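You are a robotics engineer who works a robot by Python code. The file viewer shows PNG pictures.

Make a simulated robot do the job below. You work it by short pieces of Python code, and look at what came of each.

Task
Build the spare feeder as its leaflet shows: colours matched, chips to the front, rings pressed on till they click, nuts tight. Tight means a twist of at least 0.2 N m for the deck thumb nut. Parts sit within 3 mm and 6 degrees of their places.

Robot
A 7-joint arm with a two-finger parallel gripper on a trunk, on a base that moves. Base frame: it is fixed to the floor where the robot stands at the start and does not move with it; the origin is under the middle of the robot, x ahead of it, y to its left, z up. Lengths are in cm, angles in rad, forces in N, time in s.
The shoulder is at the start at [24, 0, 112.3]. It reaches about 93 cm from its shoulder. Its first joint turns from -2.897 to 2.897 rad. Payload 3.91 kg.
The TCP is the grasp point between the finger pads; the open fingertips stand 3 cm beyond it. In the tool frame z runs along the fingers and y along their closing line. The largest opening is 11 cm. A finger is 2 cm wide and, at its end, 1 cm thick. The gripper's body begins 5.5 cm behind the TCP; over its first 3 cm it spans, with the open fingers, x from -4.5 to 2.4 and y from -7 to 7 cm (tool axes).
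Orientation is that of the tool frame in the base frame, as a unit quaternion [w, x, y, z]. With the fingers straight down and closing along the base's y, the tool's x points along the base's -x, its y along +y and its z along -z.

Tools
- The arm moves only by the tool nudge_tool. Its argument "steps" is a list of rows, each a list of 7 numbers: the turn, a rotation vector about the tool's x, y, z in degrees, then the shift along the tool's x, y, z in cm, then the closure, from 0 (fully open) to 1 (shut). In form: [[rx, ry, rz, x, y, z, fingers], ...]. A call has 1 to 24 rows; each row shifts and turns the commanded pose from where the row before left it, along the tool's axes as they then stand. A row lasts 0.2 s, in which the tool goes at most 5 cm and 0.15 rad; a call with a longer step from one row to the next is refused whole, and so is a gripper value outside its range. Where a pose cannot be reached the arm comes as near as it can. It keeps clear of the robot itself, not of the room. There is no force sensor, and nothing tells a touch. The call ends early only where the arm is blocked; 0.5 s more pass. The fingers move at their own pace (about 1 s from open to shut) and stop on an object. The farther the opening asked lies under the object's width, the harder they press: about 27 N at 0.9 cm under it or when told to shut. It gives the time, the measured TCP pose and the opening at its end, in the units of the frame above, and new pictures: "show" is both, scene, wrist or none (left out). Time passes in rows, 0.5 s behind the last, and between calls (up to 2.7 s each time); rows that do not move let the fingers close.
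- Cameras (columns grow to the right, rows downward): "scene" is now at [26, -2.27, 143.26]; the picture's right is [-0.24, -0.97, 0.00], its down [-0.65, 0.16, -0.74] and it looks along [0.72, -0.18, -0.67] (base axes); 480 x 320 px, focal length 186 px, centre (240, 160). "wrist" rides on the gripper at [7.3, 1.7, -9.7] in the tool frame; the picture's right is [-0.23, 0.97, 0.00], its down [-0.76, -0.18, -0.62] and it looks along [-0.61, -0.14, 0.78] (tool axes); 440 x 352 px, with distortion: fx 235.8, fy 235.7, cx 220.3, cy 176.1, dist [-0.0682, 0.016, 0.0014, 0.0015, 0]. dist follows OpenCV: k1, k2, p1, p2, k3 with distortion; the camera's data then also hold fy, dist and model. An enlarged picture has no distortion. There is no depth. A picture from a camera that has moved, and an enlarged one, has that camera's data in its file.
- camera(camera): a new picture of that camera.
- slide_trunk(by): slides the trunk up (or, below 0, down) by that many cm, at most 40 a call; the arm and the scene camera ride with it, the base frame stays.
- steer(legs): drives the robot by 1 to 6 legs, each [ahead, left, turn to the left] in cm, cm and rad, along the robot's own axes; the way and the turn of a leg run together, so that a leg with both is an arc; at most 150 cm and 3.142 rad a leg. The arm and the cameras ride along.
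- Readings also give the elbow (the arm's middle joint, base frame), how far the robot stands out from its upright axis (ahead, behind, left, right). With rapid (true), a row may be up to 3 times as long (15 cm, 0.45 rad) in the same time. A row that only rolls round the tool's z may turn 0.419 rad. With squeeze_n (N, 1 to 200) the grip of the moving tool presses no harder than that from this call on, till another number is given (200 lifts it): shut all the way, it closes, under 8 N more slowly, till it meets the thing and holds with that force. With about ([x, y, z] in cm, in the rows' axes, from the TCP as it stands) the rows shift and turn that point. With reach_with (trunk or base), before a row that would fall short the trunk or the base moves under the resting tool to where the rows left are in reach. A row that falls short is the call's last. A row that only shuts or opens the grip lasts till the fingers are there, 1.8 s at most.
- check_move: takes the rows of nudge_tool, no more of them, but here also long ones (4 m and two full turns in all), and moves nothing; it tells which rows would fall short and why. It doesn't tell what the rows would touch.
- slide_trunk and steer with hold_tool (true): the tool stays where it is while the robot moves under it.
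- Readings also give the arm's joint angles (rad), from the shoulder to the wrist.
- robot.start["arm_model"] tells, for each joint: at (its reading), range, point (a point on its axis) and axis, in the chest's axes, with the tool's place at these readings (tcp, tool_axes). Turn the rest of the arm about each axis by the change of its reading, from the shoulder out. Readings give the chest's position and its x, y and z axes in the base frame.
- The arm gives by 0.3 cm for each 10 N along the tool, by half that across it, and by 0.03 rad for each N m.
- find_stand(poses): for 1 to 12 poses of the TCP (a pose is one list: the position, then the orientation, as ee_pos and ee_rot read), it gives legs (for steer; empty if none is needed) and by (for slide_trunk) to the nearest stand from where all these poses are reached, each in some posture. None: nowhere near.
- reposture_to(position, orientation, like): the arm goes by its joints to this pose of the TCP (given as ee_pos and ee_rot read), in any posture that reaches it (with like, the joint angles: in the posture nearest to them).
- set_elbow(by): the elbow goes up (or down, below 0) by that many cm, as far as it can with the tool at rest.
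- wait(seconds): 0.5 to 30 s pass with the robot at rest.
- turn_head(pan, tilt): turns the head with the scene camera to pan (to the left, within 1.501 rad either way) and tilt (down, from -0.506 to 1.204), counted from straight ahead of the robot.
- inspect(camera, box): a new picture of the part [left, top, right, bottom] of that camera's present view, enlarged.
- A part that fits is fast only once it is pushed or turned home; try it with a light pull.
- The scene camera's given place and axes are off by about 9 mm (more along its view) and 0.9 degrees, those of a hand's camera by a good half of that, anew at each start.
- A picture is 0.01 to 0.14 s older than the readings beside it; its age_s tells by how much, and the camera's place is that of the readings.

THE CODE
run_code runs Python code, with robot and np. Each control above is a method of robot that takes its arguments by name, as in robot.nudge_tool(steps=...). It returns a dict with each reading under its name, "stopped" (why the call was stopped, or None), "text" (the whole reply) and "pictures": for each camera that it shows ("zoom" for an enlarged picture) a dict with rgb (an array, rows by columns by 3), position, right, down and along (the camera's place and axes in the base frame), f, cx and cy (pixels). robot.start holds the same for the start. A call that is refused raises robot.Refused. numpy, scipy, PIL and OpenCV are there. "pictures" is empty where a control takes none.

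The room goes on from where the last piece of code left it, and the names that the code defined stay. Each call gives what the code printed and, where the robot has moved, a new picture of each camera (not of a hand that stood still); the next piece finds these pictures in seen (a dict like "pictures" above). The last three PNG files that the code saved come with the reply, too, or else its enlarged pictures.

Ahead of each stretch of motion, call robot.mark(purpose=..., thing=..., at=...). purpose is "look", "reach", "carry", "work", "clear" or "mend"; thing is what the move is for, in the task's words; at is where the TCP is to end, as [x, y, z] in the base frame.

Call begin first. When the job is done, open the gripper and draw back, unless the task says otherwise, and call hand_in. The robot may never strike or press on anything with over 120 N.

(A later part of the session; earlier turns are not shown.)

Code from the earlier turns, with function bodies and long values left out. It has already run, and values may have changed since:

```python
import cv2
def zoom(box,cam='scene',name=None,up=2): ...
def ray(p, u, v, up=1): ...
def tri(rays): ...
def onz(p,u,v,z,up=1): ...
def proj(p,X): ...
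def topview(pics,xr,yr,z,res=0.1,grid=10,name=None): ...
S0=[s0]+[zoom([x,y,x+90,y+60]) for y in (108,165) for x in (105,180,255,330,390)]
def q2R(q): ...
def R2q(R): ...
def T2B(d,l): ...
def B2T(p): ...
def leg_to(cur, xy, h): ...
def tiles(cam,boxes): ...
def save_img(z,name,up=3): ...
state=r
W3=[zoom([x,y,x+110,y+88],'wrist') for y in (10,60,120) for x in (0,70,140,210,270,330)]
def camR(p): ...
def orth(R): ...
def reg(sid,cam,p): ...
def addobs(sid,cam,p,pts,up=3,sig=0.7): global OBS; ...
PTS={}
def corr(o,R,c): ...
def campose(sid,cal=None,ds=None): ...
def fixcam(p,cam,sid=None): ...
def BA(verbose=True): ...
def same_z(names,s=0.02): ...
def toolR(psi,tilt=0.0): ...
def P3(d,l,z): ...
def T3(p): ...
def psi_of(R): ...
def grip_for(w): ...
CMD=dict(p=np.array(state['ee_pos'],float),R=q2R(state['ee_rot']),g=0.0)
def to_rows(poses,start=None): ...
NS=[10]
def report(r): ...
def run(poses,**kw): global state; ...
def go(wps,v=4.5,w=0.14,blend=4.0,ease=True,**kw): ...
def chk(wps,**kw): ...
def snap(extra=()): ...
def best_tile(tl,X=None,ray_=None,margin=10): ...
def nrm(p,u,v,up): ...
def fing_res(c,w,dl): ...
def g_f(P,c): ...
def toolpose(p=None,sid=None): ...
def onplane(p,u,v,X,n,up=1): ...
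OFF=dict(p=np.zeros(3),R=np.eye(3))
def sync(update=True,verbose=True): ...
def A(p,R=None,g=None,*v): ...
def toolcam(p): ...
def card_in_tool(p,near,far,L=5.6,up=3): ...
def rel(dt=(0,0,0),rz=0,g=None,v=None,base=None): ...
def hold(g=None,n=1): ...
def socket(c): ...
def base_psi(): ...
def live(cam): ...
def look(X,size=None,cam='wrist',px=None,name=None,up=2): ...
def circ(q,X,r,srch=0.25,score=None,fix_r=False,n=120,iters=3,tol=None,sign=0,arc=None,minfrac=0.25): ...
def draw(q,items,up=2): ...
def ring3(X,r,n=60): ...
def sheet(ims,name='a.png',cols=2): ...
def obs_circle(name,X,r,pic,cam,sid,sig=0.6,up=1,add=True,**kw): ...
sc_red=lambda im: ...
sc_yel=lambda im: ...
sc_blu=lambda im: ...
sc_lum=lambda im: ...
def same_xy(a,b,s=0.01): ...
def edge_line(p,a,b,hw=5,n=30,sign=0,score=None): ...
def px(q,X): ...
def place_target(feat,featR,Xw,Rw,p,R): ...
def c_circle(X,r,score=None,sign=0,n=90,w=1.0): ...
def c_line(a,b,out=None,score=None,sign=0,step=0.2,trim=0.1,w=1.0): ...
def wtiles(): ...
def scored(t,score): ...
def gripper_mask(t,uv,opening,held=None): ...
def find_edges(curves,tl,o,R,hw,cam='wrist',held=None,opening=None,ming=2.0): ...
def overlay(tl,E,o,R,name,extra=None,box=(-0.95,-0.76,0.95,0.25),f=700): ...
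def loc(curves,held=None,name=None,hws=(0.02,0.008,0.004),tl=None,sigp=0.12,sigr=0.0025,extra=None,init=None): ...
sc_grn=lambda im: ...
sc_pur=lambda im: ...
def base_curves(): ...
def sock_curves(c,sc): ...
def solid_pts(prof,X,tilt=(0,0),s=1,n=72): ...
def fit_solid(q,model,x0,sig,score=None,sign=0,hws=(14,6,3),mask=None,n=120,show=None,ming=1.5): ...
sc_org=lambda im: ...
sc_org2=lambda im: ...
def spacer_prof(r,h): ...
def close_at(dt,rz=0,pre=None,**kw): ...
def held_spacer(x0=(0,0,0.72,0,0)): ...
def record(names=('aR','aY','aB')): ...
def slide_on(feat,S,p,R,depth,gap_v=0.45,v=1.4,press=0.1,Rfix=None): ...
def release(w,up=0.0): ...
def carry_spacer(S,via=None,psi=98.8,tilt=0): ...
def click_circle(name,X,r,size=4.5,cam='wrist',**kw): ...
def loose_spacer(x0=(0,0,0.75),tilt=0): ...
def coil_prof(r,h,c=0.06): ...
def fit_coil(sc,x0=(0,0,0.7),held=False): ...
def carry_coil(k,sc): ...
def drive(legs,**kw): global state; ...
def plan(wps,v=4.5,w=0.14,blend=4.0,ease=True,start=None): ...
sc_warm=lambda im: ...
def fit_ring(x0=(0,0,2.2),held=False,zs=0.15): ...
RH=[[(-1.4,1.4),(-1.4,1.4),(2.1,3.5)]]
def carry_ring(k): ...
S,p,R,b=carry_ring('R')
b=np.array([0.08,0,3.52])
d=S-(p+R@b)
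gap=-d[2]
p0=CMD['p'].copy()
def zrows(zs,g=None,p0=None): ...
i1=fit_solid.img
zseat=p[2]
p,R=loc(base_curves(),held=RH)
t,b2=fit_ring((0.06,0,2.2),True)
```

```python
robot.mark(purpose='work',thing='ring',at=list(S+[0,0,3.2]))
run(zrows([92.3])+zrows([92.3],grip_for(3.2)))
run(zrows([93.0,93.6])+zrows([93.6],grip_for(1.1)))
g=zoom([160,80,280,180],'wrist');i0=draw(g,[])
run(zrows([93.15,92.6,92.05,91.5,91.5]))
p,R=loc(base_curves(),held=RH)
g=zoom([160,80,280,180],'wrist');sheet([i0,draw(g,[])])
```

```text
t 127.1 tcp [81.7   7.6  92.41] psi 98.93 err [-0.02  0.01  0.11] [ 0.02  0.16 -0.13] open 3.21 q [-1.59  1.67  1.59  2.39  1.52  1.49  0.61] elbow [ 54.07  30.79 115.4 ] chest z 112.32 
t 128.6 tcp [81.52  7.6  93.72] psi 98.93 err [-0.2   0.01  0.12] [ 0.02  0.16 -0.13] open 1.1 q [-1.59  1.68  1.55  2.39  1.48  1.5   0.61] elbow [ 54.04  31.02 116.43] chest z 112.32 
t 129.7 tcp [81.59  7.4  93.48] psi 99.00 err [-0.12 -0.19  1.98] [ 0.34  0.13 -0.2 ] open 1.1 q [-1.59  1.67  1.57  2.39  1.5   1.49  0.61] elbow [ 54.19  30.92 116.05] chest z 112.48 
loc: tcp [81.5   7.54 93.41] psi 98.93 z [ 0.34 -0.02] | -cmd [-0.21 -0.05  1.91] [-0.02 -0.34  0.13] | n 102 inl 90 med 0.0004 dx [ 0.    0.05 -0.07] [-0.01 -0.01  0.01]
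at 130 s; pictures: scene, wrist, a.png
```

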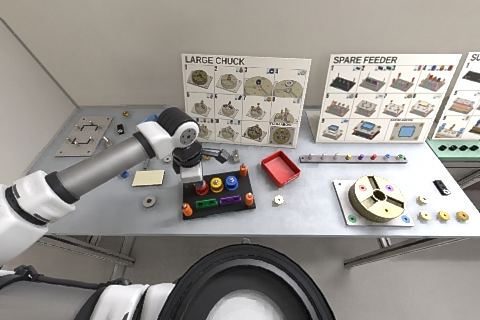

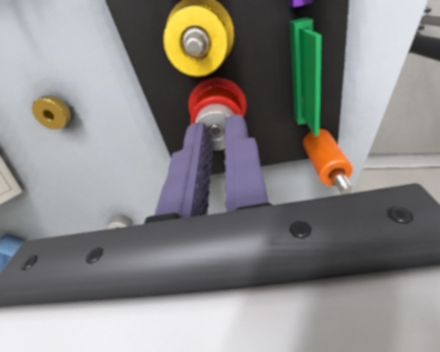

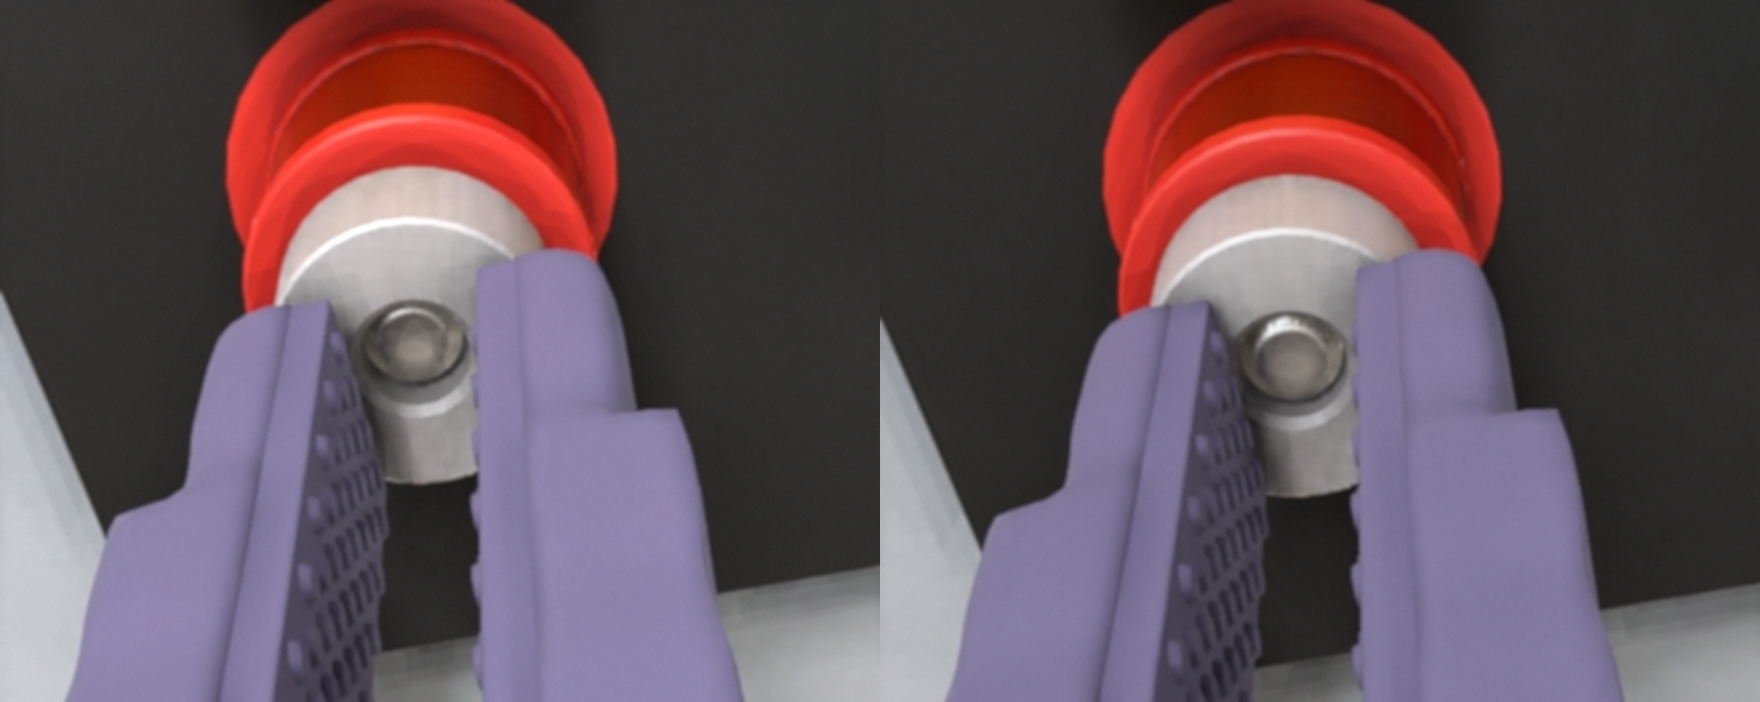

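```python
p1=CMD['p']+P3(0.1,0,0)
run(zrows([92.6,93.55],p0=p1)+zrows([93.55],grip_for(3.3),p1))
run(zrows([92.9,92.4],p0=p1)+zrows([92.4],1.0,p1))
p,R=loc(base_curves(),held=RH);t,b2=fit_ring((0.06,0,2.2),True);print('ring bottom z',(p+R@b2)[2]);i1=fit_solid.img
run(zrows([92.58]))
p,R=loc(base_curves(),held=RH);t,b2=fit_ring((0.06,0,2.2),True);print('ring bottom z',(p+R@b2)[2]);sheet([i1,fit_solid.img])
```

```text
t 130.8 tcp [81.71  7.5  93.7 ] psi 99.09 err [-0.1  -0.09  0.15] [-0.14  0.18 -0.29] open 3.28 q [-1.59  1.68  1.55  2.39  1.48  1.5   0.62] elbow [ 54.11  30.83 116.6 ] chest z 112.21 
t 132.3 tcp [81.72  7.61 92.46] psi 99.09 err [-0.09  0.02  0.06] [ 0.11  0.23 -0.29] open 2.39 q [-1.59  1.67  1.59  2.39  1.51  1.48  0.61] elbow [ 54.25  31.03 115.87] chest z 112.21 
loc: tcp [81.65  7.6  92.63] psi 99.08 z [ 0.04 -0.11] | -cmd [-0.17  0.01  0.23] [-0.11 -0.04  0.28] | n 93 inl 84 med 0.0004 dx [-0.12 -0.03 -0.05] [ 0.02 -0.07  0.01]
ring top [ 0.15 -0.01  2.32] bottom [ 0.15 -0.01  3.53] tilt [0.   0.08] (68, 71)
ring bottom z 89.10416060417954
t 132.8 tcp [81.73  7.62 92.46] psi 99.09 err [-0.08  0.03 -0.12] [-0.06  0.25 -0.29] open 2.39 q [-1.59  1.67  1.59  2.39  1.51  1.48  0.61] elbow [ 54.18  30.93 115.98] chest z 112.2 
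loc: tcp [81.67  7.61 92.61] psi 99.06 z [-0.18 -0.2 ] | -cmd [-0.15  0.02  0.03] [-0.2   0.18  0.26] | n 93 inl 81 med 0.0004 dx [ 0.08  0.03 -0.12] [0.01 0.01 0.03]
ring top [ 0.15 -0.01  2.32] bottom [ 0.15 -0.01  3.53] tilt [0.   0.09] (68, 71)
ring bottom z 89.07789799786855
at 133 s; pictures: scene, wrist, a.png
```

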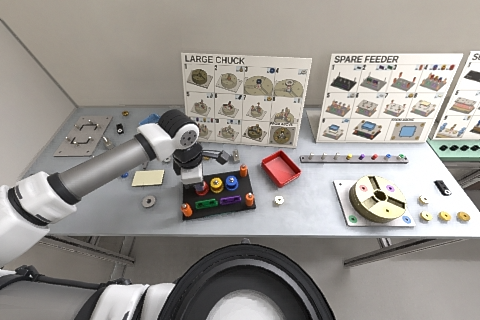

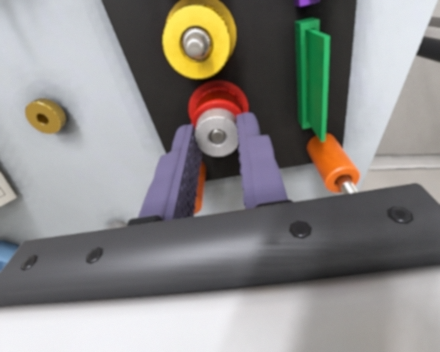

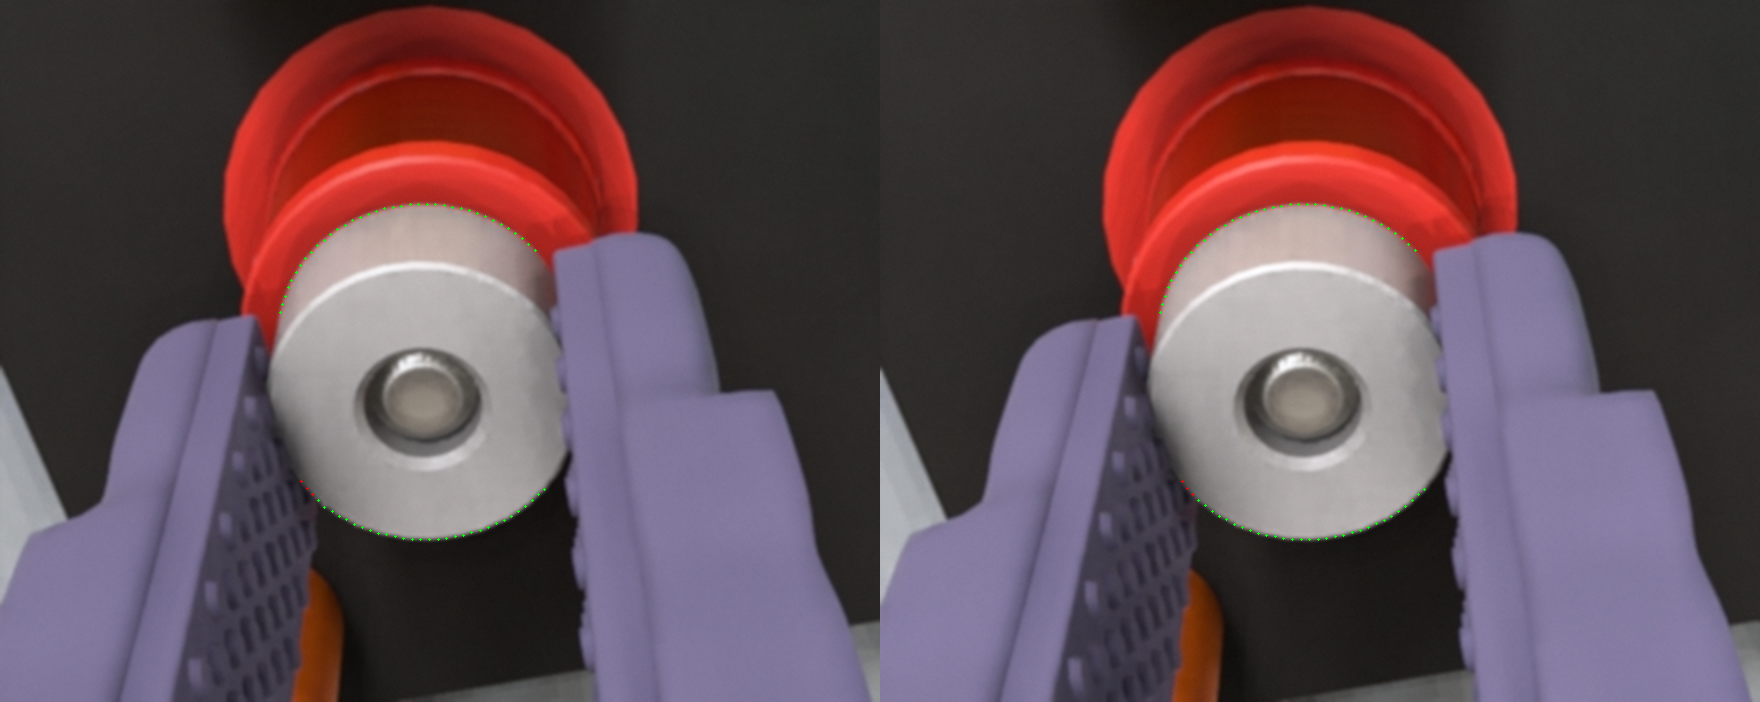

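```python
robot.mark(purpose='clear',thing='ring',at=list(CMD['p']+[0,0,5]))
run(zrows([92.45],grip_for(4.2)))
OFF['p']=P3(-0.1,-0.05,0.2);OFF['R']=np.eye(3)
X=PTS['ring2'].copy();X[2]=86.15
robot.mark(purpose='reach',thing='ring',at=list(X+[0,0,2.3]))
go([(CMD['p']+[0,0,6.5],None,None,3),A(X+[0,0,12],toolR(97),None),A(X+[0,0,2.3],None,None,2.5)],blend=3.0)
t,b=fit_ring((0,0,2.3));p,R=sync(False)
k=look(P3(103,33,86),16,'scene',name='b.png',up=3);k2=zoom([40,100,200,225],'wrist',name='c.png',up=2)
```

```text
t 133.6 tcp [81.74  7.62 92.47] psi 99.09 err [-0.07  0.03  0.02] [-0.06  0.25 -0.29] open 4.2 q [-1.58  1.67  1.59  2.39  1.51  1.48  0.61] elbow [ 54.19  30.87 115.83] chest z 112.22 
t 136.3 tcp [94.01 21.34 88.27] psi 97.21 err [-0.13 -0.05  0.02] [-0.12  0.34 -0.21] open 4.2 q [-1.45  1.58  1.66  1.79  1.58  1.48  1.1 ] elbow [ 59.07  30.36 111.87] chest z 112.22 
ring top [-0.04 -0.15  2.22] bottom [-0.04 -0.15  3.43] tilt [0. 0.] (113, 120)
cam-tcp [94.02 21.35 88.25] psi 97.28 zaxis(deg) [-0.08 -0.33] | minus cmd [-0.12 -0.04 -0.  ] [-0.33  0.08  0.28]
at 136 s; pictures: scene, wrist, a.png, b.png, c.png
```

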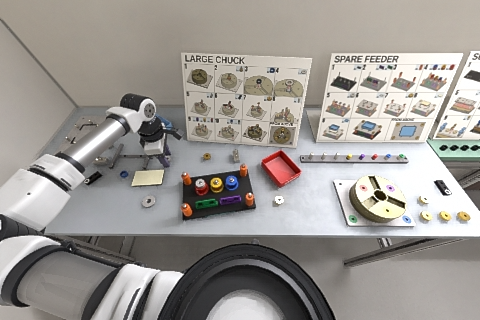

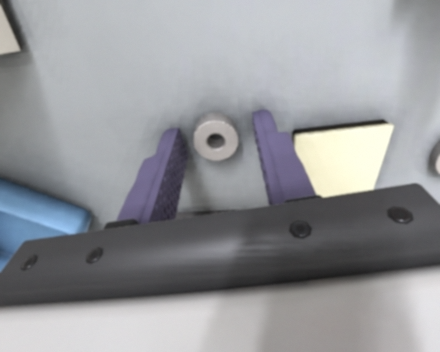

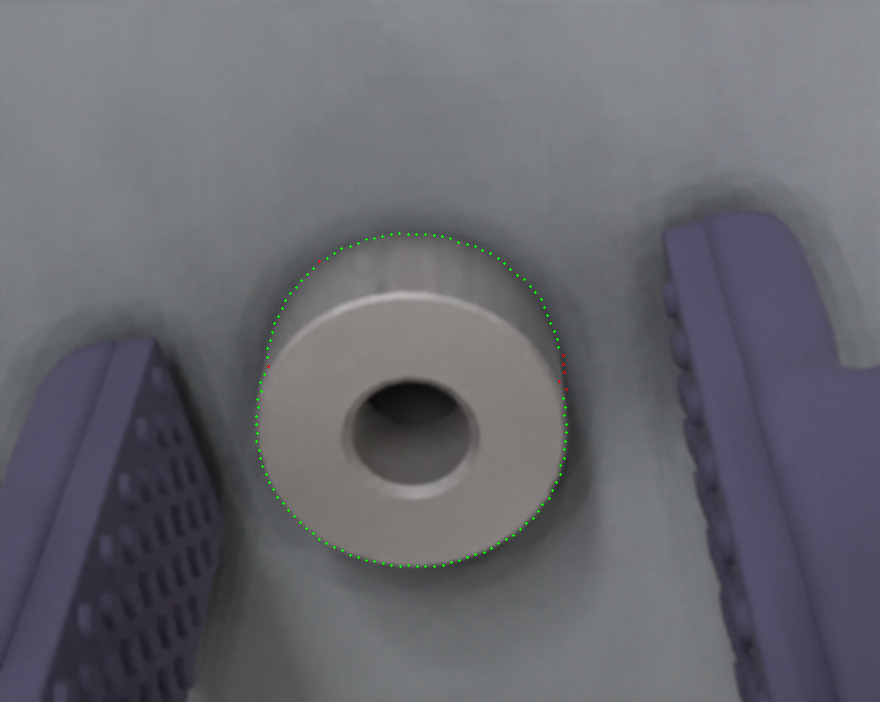

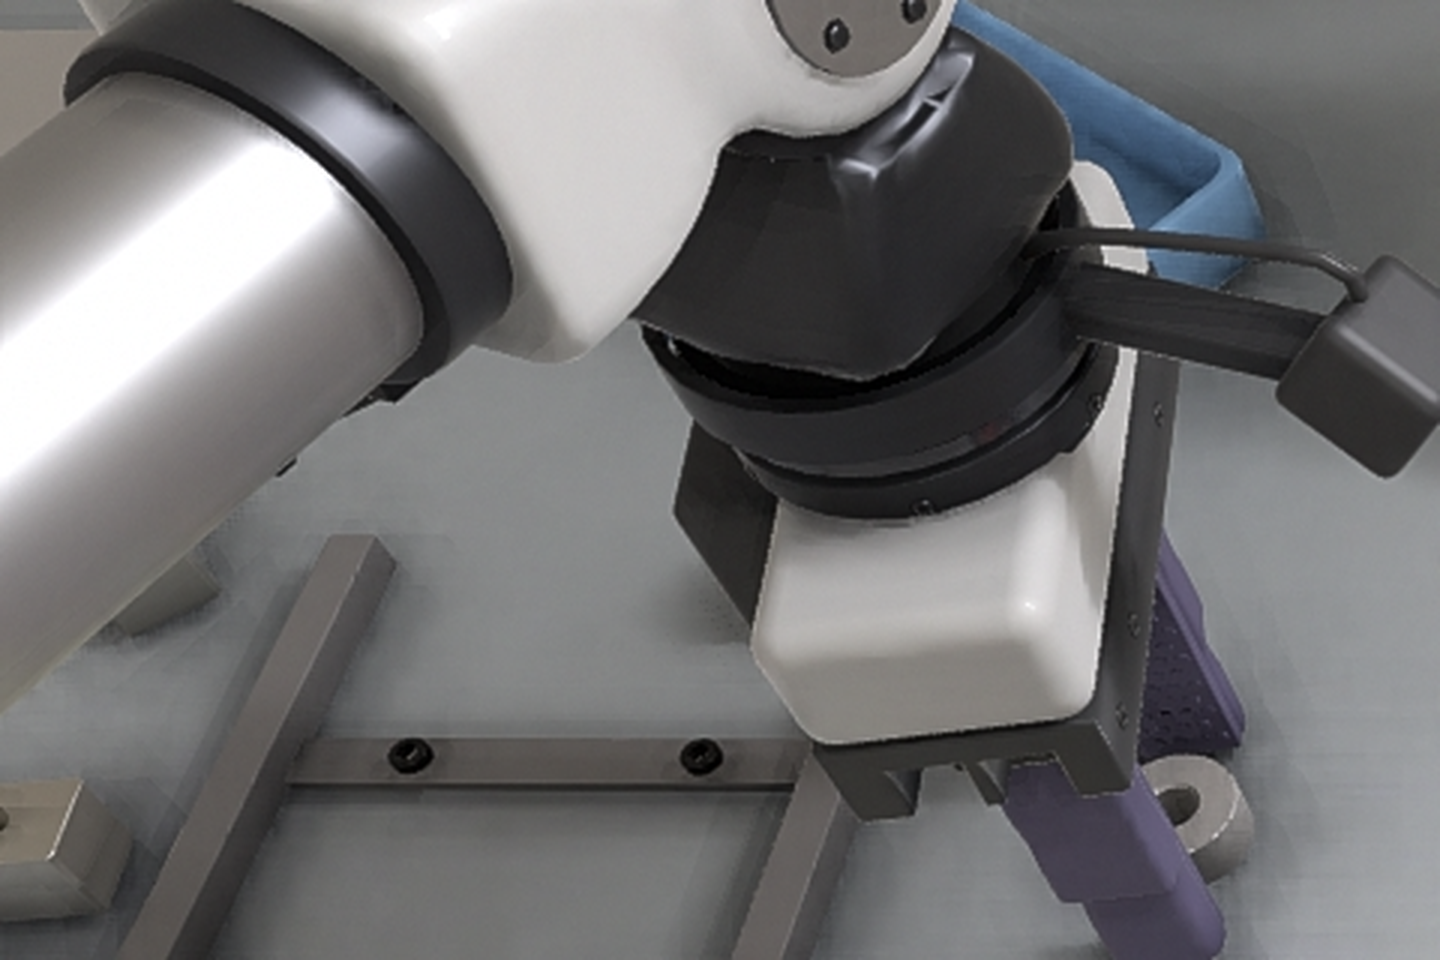

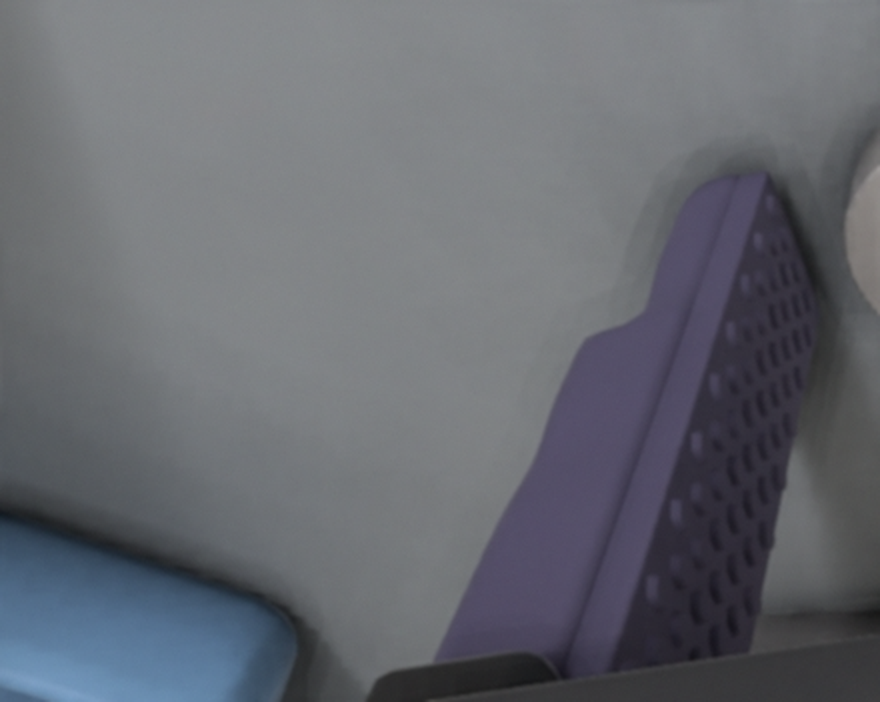

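```python
gp2=zoom([280,100,410,205],'wrist',name='c.png',up=2);sidp2='w%d'%NS[0];g=zoom([160,80,280,180],'wrist');addobs(sidp2,'wrist',g,dict(ring2=tuple(px(toolcam(g),t))),up=1)
close_at((t[0],t[1],0),pre=3.3)
assert 2.2<state['opening']<2.7
S,p,R,b=carry_ring('Y')
```

```text
t 137.0 tcp [94.28 21.54 88.33] psi 97.30 err [-0.    0.08  0.08] [-0.21  0.27 -0.3 ] open 2.39 q [-1.44  1.58  1.66  1.78  1.58  1.48  1.1 ] elbow [ 59.19  30.6  112.23] chest z 112.22 
t 139.6 tcp [82.36  2.61 93.99] psi 98.77 err [-0.22 -0.14  0.16] [-0.32  0.03  0.03] open 2.39 q [-1.45  1.71  1.55  2.41  1.46  1.49  0.46] elbow [ 58.88  29.93 117.17] chest z 112.17 
loc: tcp [82.3   2.67 94.08] psi 98.74 z [-0.26 -0.11] | -cmd [-0.27 -0.09  0.25] [-0.11  0.26 -0.06] | n 119 inl 106 med 0.0004 dx [ 0.04  0.09 -0.03] [-0.03 -0.    0.03]
ring top [ 0.07 -0.01  2.19] bottom [ 0.07 -0.01  3.4 ] tilt [0.01 0.02] (67, 70)
post in tool [-0.03 -0.16  3.98]
at 140 s; pictures: scene, wrist, c.png, b.png, a.png
```

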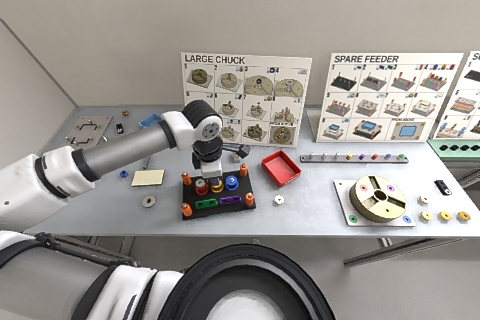

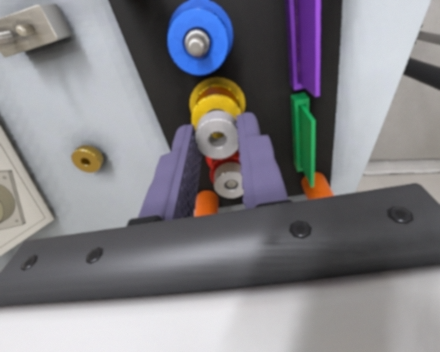

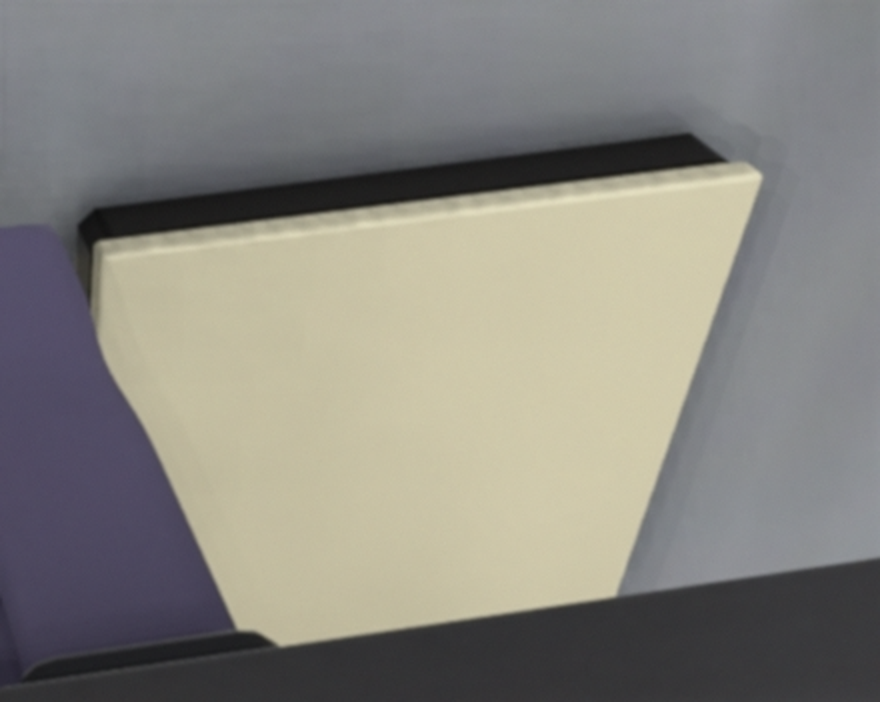

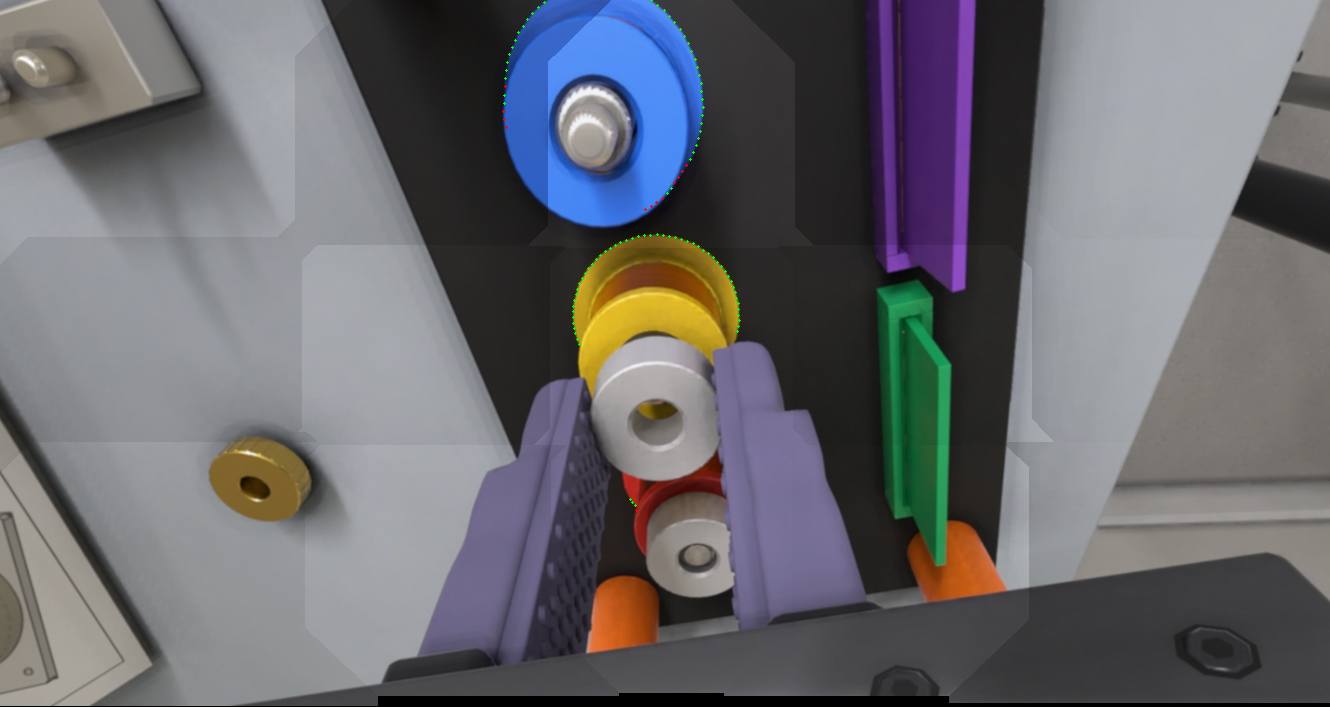

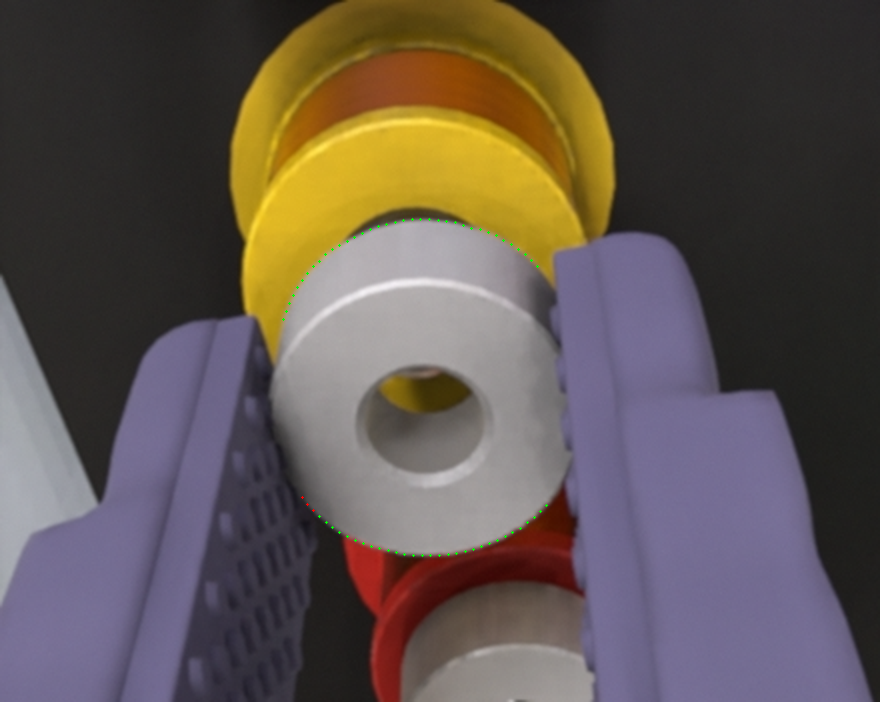

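```python
addobs(sidp2,'wrist',gp2,dict(padBR=(103,254),padFR=(762,180)),up=2)
def ring_on(S,p,R,b):
    robot.mark(purpose='work',thing='ring',at=list(S+[0,0,2.4]))
    d=S-(p+R@b);gap=-d[2];p0=CMD['p']+[d[0],d[1],0];off=p[2]-CMD['p'][2]
    run([(p0-[0,0,z],CMD['R'],1) for z in(gap*0.25,gap*0.75,gap+0.25,gap+0.7,gap+1.1)])
    p,R=loc(base_curves(),held=RH);t,b2=fit_ring((b[0],0,b[2]-1.21),True);zb_=(p+R@b2)[2];print('ring bottom z',zb_)
    assert abs(zb_-89.08)<0.15
    robot.mark(purpose='work',thing='ring',at=list(S+[0,0,3.3]))
    z0=CMD['p'][2];ztop=93.41-off
    run(zrows([z0],grip_for(3.2))+zrows([ztop-0.2,ztop+0.35],grip_for(3.2))+zrows([ztop+0.35],grip_for(1.1))+zrows([ztop+0.35,ztop-0.1,ztop-0.65,ztop-1.2,ztop-1.75,ztop-1.75],grip_for(1.1)))
    p,R=loc(base_curves(),held=RH);i0=draw(zoom([160,80,280,180],'wrist'),[])
    run(zrows([ztop-0.7,ztop+0.3])+zrows([ztop+0.3],grip_for(3.3))+zrows([ztop+0.3,ztop-0.4,ztop-0.85],grip_for(3.3))+zrows([ztop-0.85],1.0))
    p,R=loc(base_curves(),held=RH);t,b2=fit_ring((0.06,0,2.25),True);z1=(p+R@b2)[2];i1=fit_solid.img
    run(zrows([CMD['p'][2]+0.18]))
    p,R=loc(base_curves(),held=RH);t,b2=fit_ring((0.06,0,2.25),True);print('ring bottom before/after pull',z1,(p+R@b2)[2]);sheet([i1,fit_solid.img,i0])
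k=look(P3(103,33,86),16,'scene',name='b.png',up=3);kr3=k;sid_r3='s%d'%NS[0];reg(sid_r3,'scene',k)
ring_on(S,p,R,b)
```

```text
t 140.9 tcp [82.45  2.76 92.37] psi 98.77 err [-0.25 -0.11  0.22] [-0.32  0.03  0.03] open 2.39 q [-1.45  1.69  1.59  2.41  1.5   1.47  0.46] elbow [ 59.25  30.16 116.5 ] chest z 112.18 
loc: tcp [82.43  2.8  92.45] psi 98.74 z [-0.36 -0.17] | -cmd [-0.27 -0.08  0.31] [-0.17  0.36 -0.06] | n 116 inl 97 med 0.0005 dx [ 0.07  0.08 -0.12] [-0.01  0.    0.04]
ring top [ 0.07 -0.01  2.18] bottom [ 0.07 -0.01  3.39] tilt [ 0.   -0.01] (67, 70)
ring bottom z 89.06623265618333
t 144.0 tcp [82.55  2.77 93.3 ] psi 99.00 err [-0.15 -0.1   1.89] [ 0.09  0.07 -0.2 ] open 1.08 q [-1.45  1.7   1.57  2.4   1.48  1.47  0.46] elbow [ 59.2   30.05 117.13] chest z 112.26 
loc: tcp [82.51  2.83 93.43] psi 98.82 z [ 0.08 -0.03] | -cmd [-0.19 -0.05  2.02] [-0.03 -0.08  0.02] | n 107 inl 92 med 0.0005 dx [-0.08  0.03 -0.03] [-0.01 -0.06  0.03]
t 146.6 tcp [82.4   2.77 92.54] psi 98.93 err [-0.3  -0.11  0.23] [-0.38  0.28 -0.13] open 2.38 q [-1.45  1.7   1.59  2.41  1.5   1.46  0.46] elbow [ 59.29  30.27 116.56] chest z 112.11 
loc: tcp [82.43  2.79 92.54] psi 98.78 z [-0.38 -0.21] | -cmd [-0.27 -0.08  0.23] [-0.21  0.38 -0.02] | n 116 inl 99 med 0.0004 dx [ 0.09  0.01 -0.08] [-0.   -0.01  0.07]
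ring top [ 0.06 -0.01  2.25] bottom [ 0.06 -0.01  3.46] tilt [0.   0.05] (67, 70)
t 147.1 tcp [82.4   2.78 92.54] psi 98.93 err [-0.3  -0.1   0.05] [-0.38  0.28 -0.13] open 2.38 q [-1.45  1.7   1.59  2.41  1.5   1.46  0.46] elbow [ 59.29  30.27 116.56] chest z 112.09 
loc: tcp [82.43  2.8  92.53] psi 98.79 z [-0.41 -0.26] | -cmd [-0.27 -0.07  0.04] [-0.26  0.41 -0.01] | n 114 inl 99 med 0.0004 dx [ 0.09  0.01 -0.07] [-0.   -0.01  0.07]
ring top [ 0.06 -0.01  2.25] bottom [ 0.06 -0.01  3.46] tilt [0.01 0.04] (67, 70)
ring bottom before/after pull 89.07734202368663 89.07320112544429
at 147 s; pictures: scene, wrist, b.png, a.png
```

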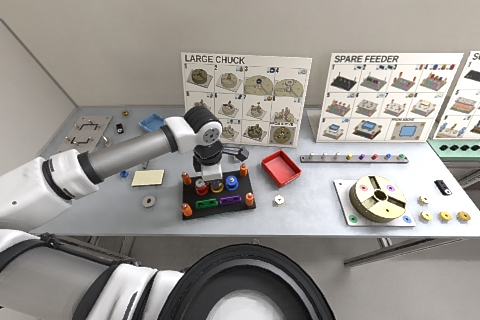

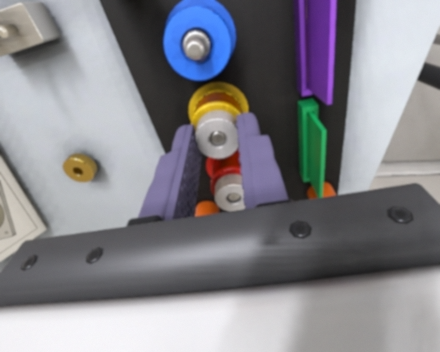

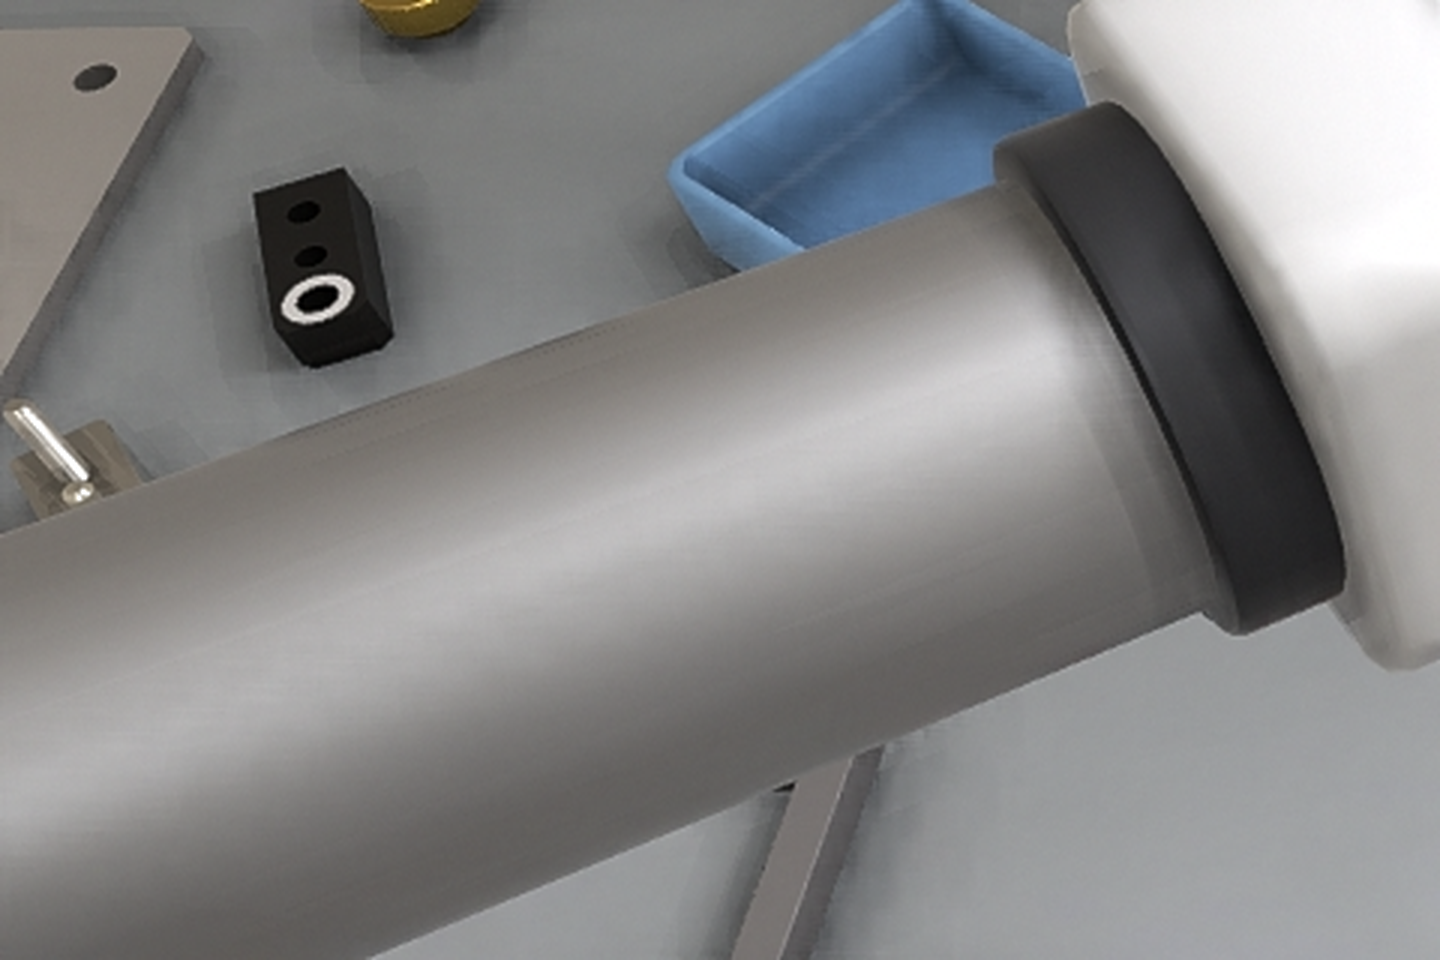

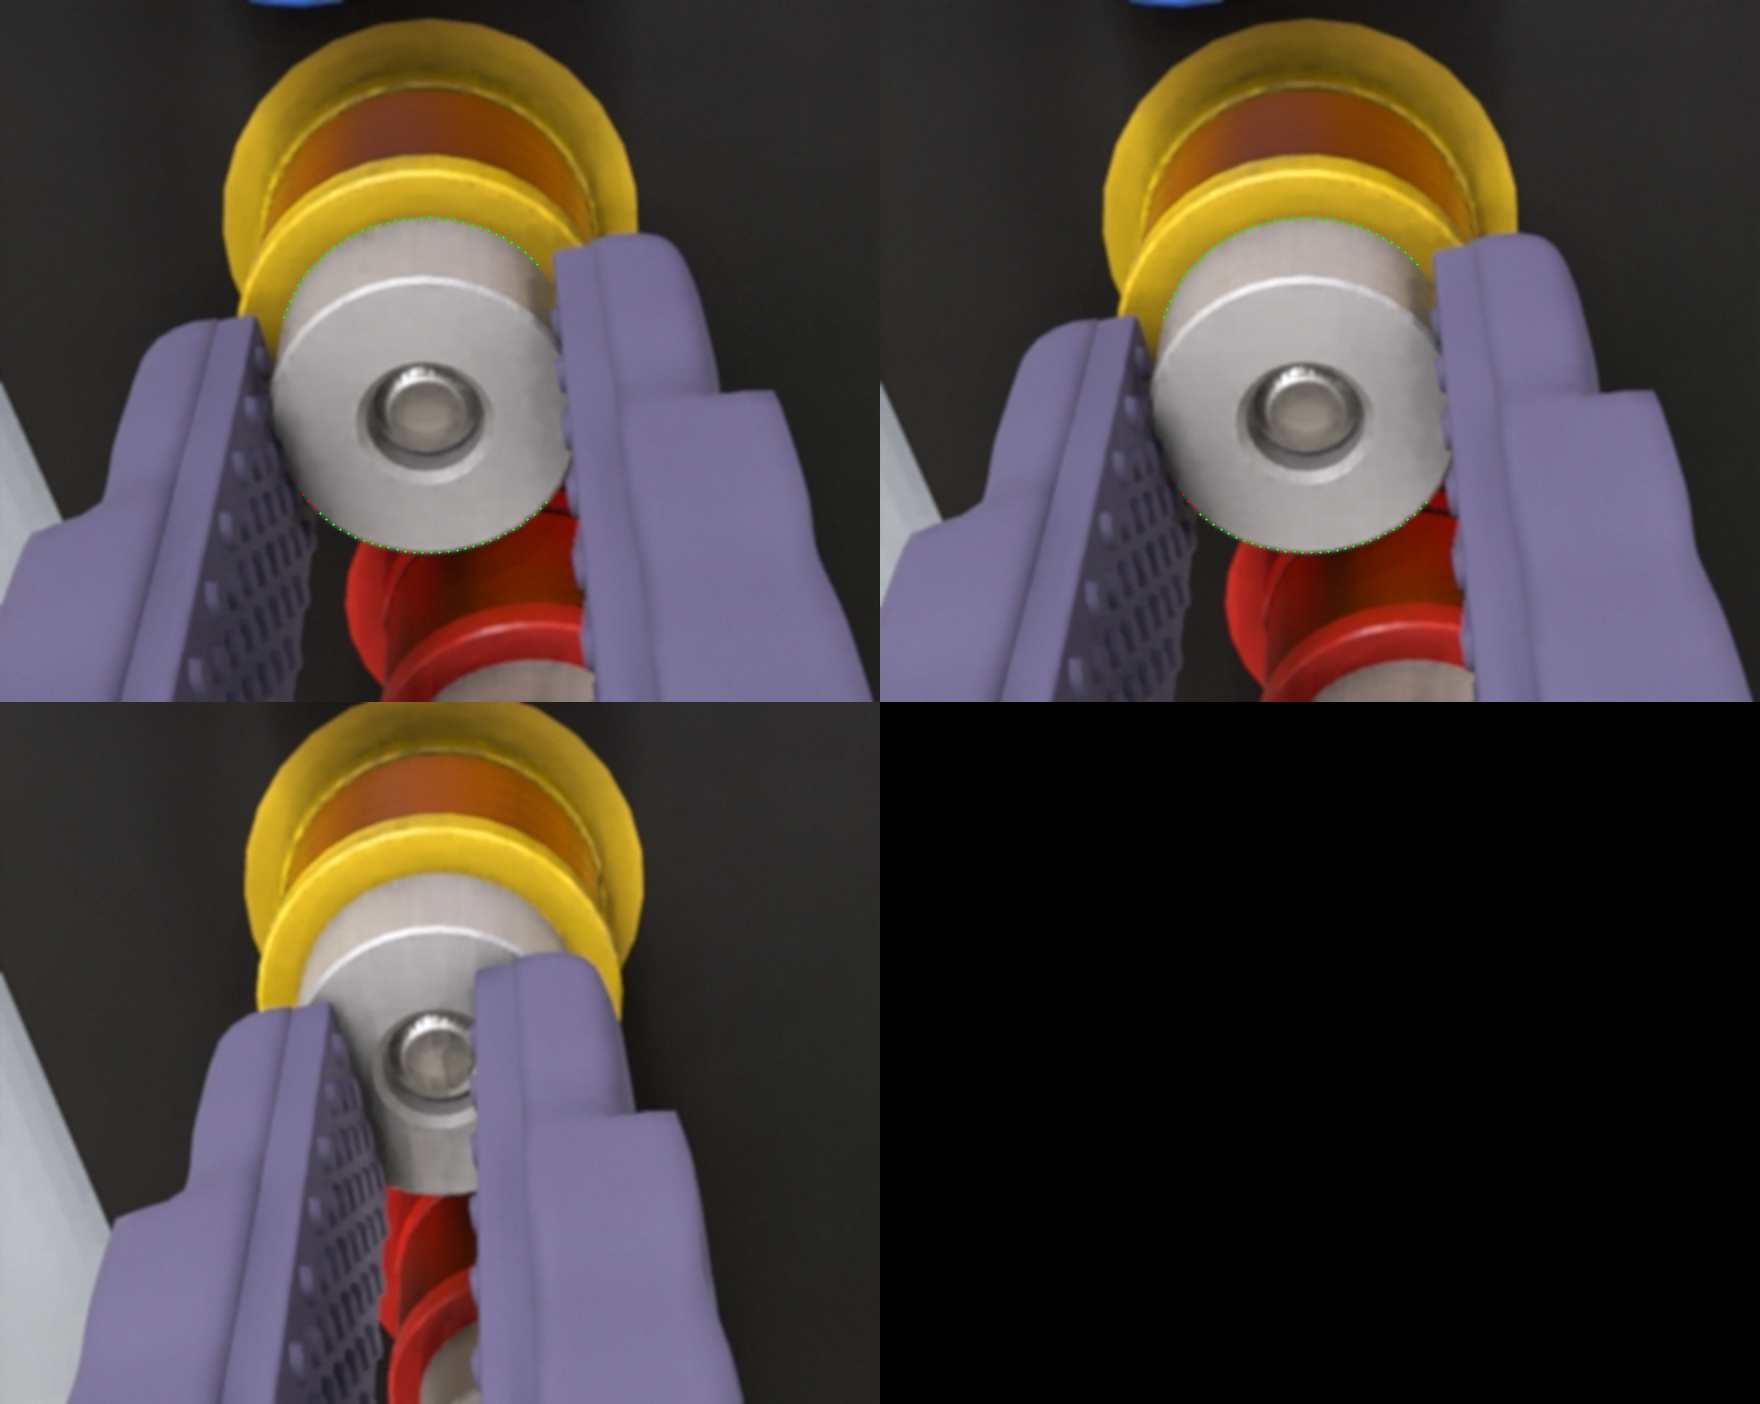

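```python
def topT(pics,dr,lr,z,res=0.03,grid=2):
    ds=np.arange(dr[1],dr[0],-res);ls=np.arange(lr[1],lr[0],-res);L,D=np.meshgrid(ls,ds);xy=T2B(D.ravel(),L.ravel());P=np.stack([xy[0],xy[1],np.full(D.size,z)],-1)
    out=np.zeros(D.shape+(3,),np.uint8);bm=np.full(D.shape,-1.)
    for p in pics:
        uv,d=proj(p,P);h,w=p['rgb'].shape[:2];mg=np.where(d>0,np.minimum.reduce([uv[:,0],uv[:,1],w-1-uv[:,0],h-1-uv[:,1]]),-1).reshape(D.shape)
        im=cv2.remap(np.ascontiguousarray(p['rgb']),uv[:,0].reshape(D.shape).astype(np.float32),uv[:,1].reshape(D.shape).astype(np.float32),cv2.INTER_CUBIC)
        k=(mg>bm)&(mg>=0);out[k]=im[k];bm[k]=mg[k]
    if grid:
        for g_ in np.arange(np.ceil(dr[0]/grid)*grid,dr[1],grid):
            r=int(round((dr[1]-g_)/res));out[min(r,out.shape[0]-1),::4]=(0,255,255);cv2.putText(out,'%g'%g_,(2,r-2),0,0.45,(255,0,0),1)
        for g_ in np.arange(np.ceil(lr[0]/grid)*grid,lr[1],grid):
            c=int(round((lr[1]-g_)/res));out[::4,min(c,out.shape[1]-1)]=(0,255,255);cv2.putText(out,'%g'%g_,(c+2,12),0,0.45,(255,0,0),1)
    return out
a_=topT([fixcam(t,'scene','s0') for t in S0[1:]],(94,122),(20,46),86.1);b_=topT([fixcam(t,'wrist','w3') for t in W3],(94,122),(20,46),86.1)
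sheet([a_,b_])
```

```text
at 147 s; pictures: a.png
```

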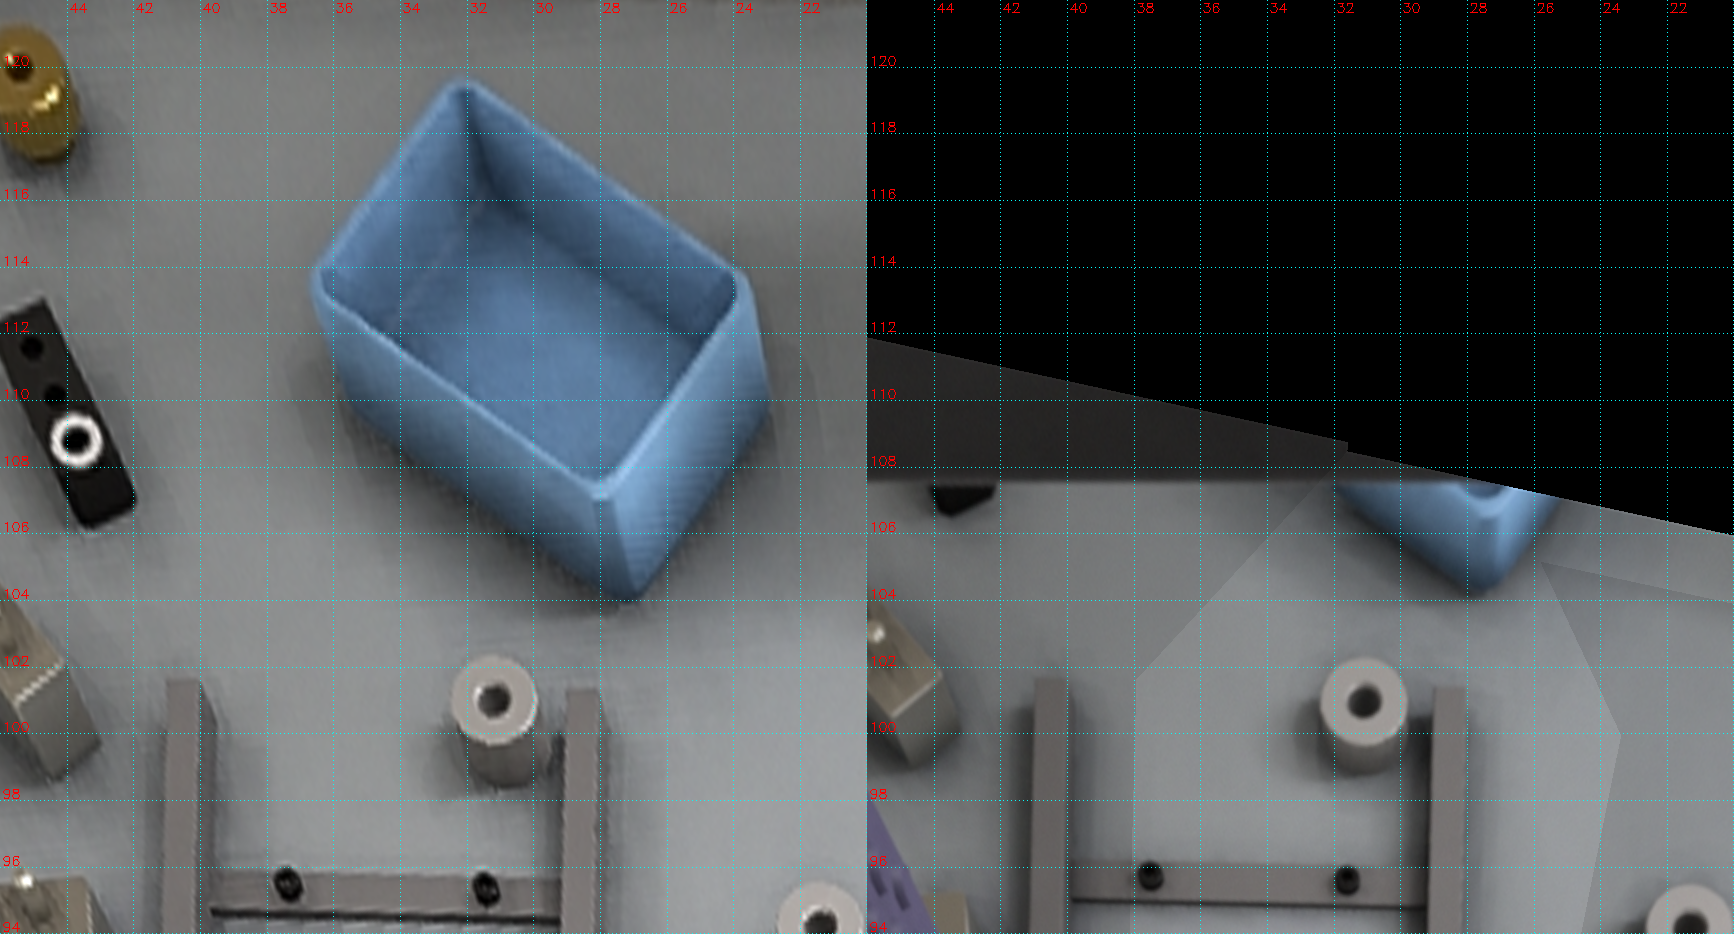

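```python
robot.mark(purpose='clear',thing='ring',at=list(CMD['p']+[0,0,5]))
run(zrows([CMD['p'][2]-0.15],grip_for(4.2)))
OFF['p']=P3(-0.12,-0.04,0.05);OFF['R']=np.eye(3)
X=P3(100.95,31.15,86.1)
robot.mark(purpose='reach',thing='ring',at=list(X+[0,0,2.3]))
go([(CMD['p']+[0,0,6.5],None,None,3),A(X+[0,0,12],toolR(92),None),A(X+[0,0,2.3],None,None,2.5)],blend=3.0)
t,b=fit_ring((0,0,2.3));p,R=sync(False)
```

```text
t 147.8 tcp [82.61  2.94 92.38] psi 98.93 err [-0.09  0.07  0.04] [-0.38  0.28 -0.13] open 4.19 q [-1.45  1.7   1.59  2.4   1.5   1.46  0.46] elbow [ 59.29  30.27 116.56] chest z 112.11 
t 151.1 tcp [100.87  31.17  88.25] psi 92.14 err [-0.2  -0.02 -0.1 ] [-0.23  0.12 -0.14] open 4.19 q [-1.28  1.57  1.66  1.3   1.55  1.49  1.51] elbow [ 64.95  28.6  111.44] chest z 112.1 
ring top [-0.02 -0.09  2.32] bottom [-0.02 -0.09  3.53] tilt [0. 0.] (103, 120)
cam-tcp [100.79  31.15  88.23] psi 92.11 zaxis(deg) [-0.26 -0.22] | minus cmd [-0.28 -0.04 -0.12] [-0.22  0.26  0.11]
at 151 s; pictures: scene, wrist, a.png
```

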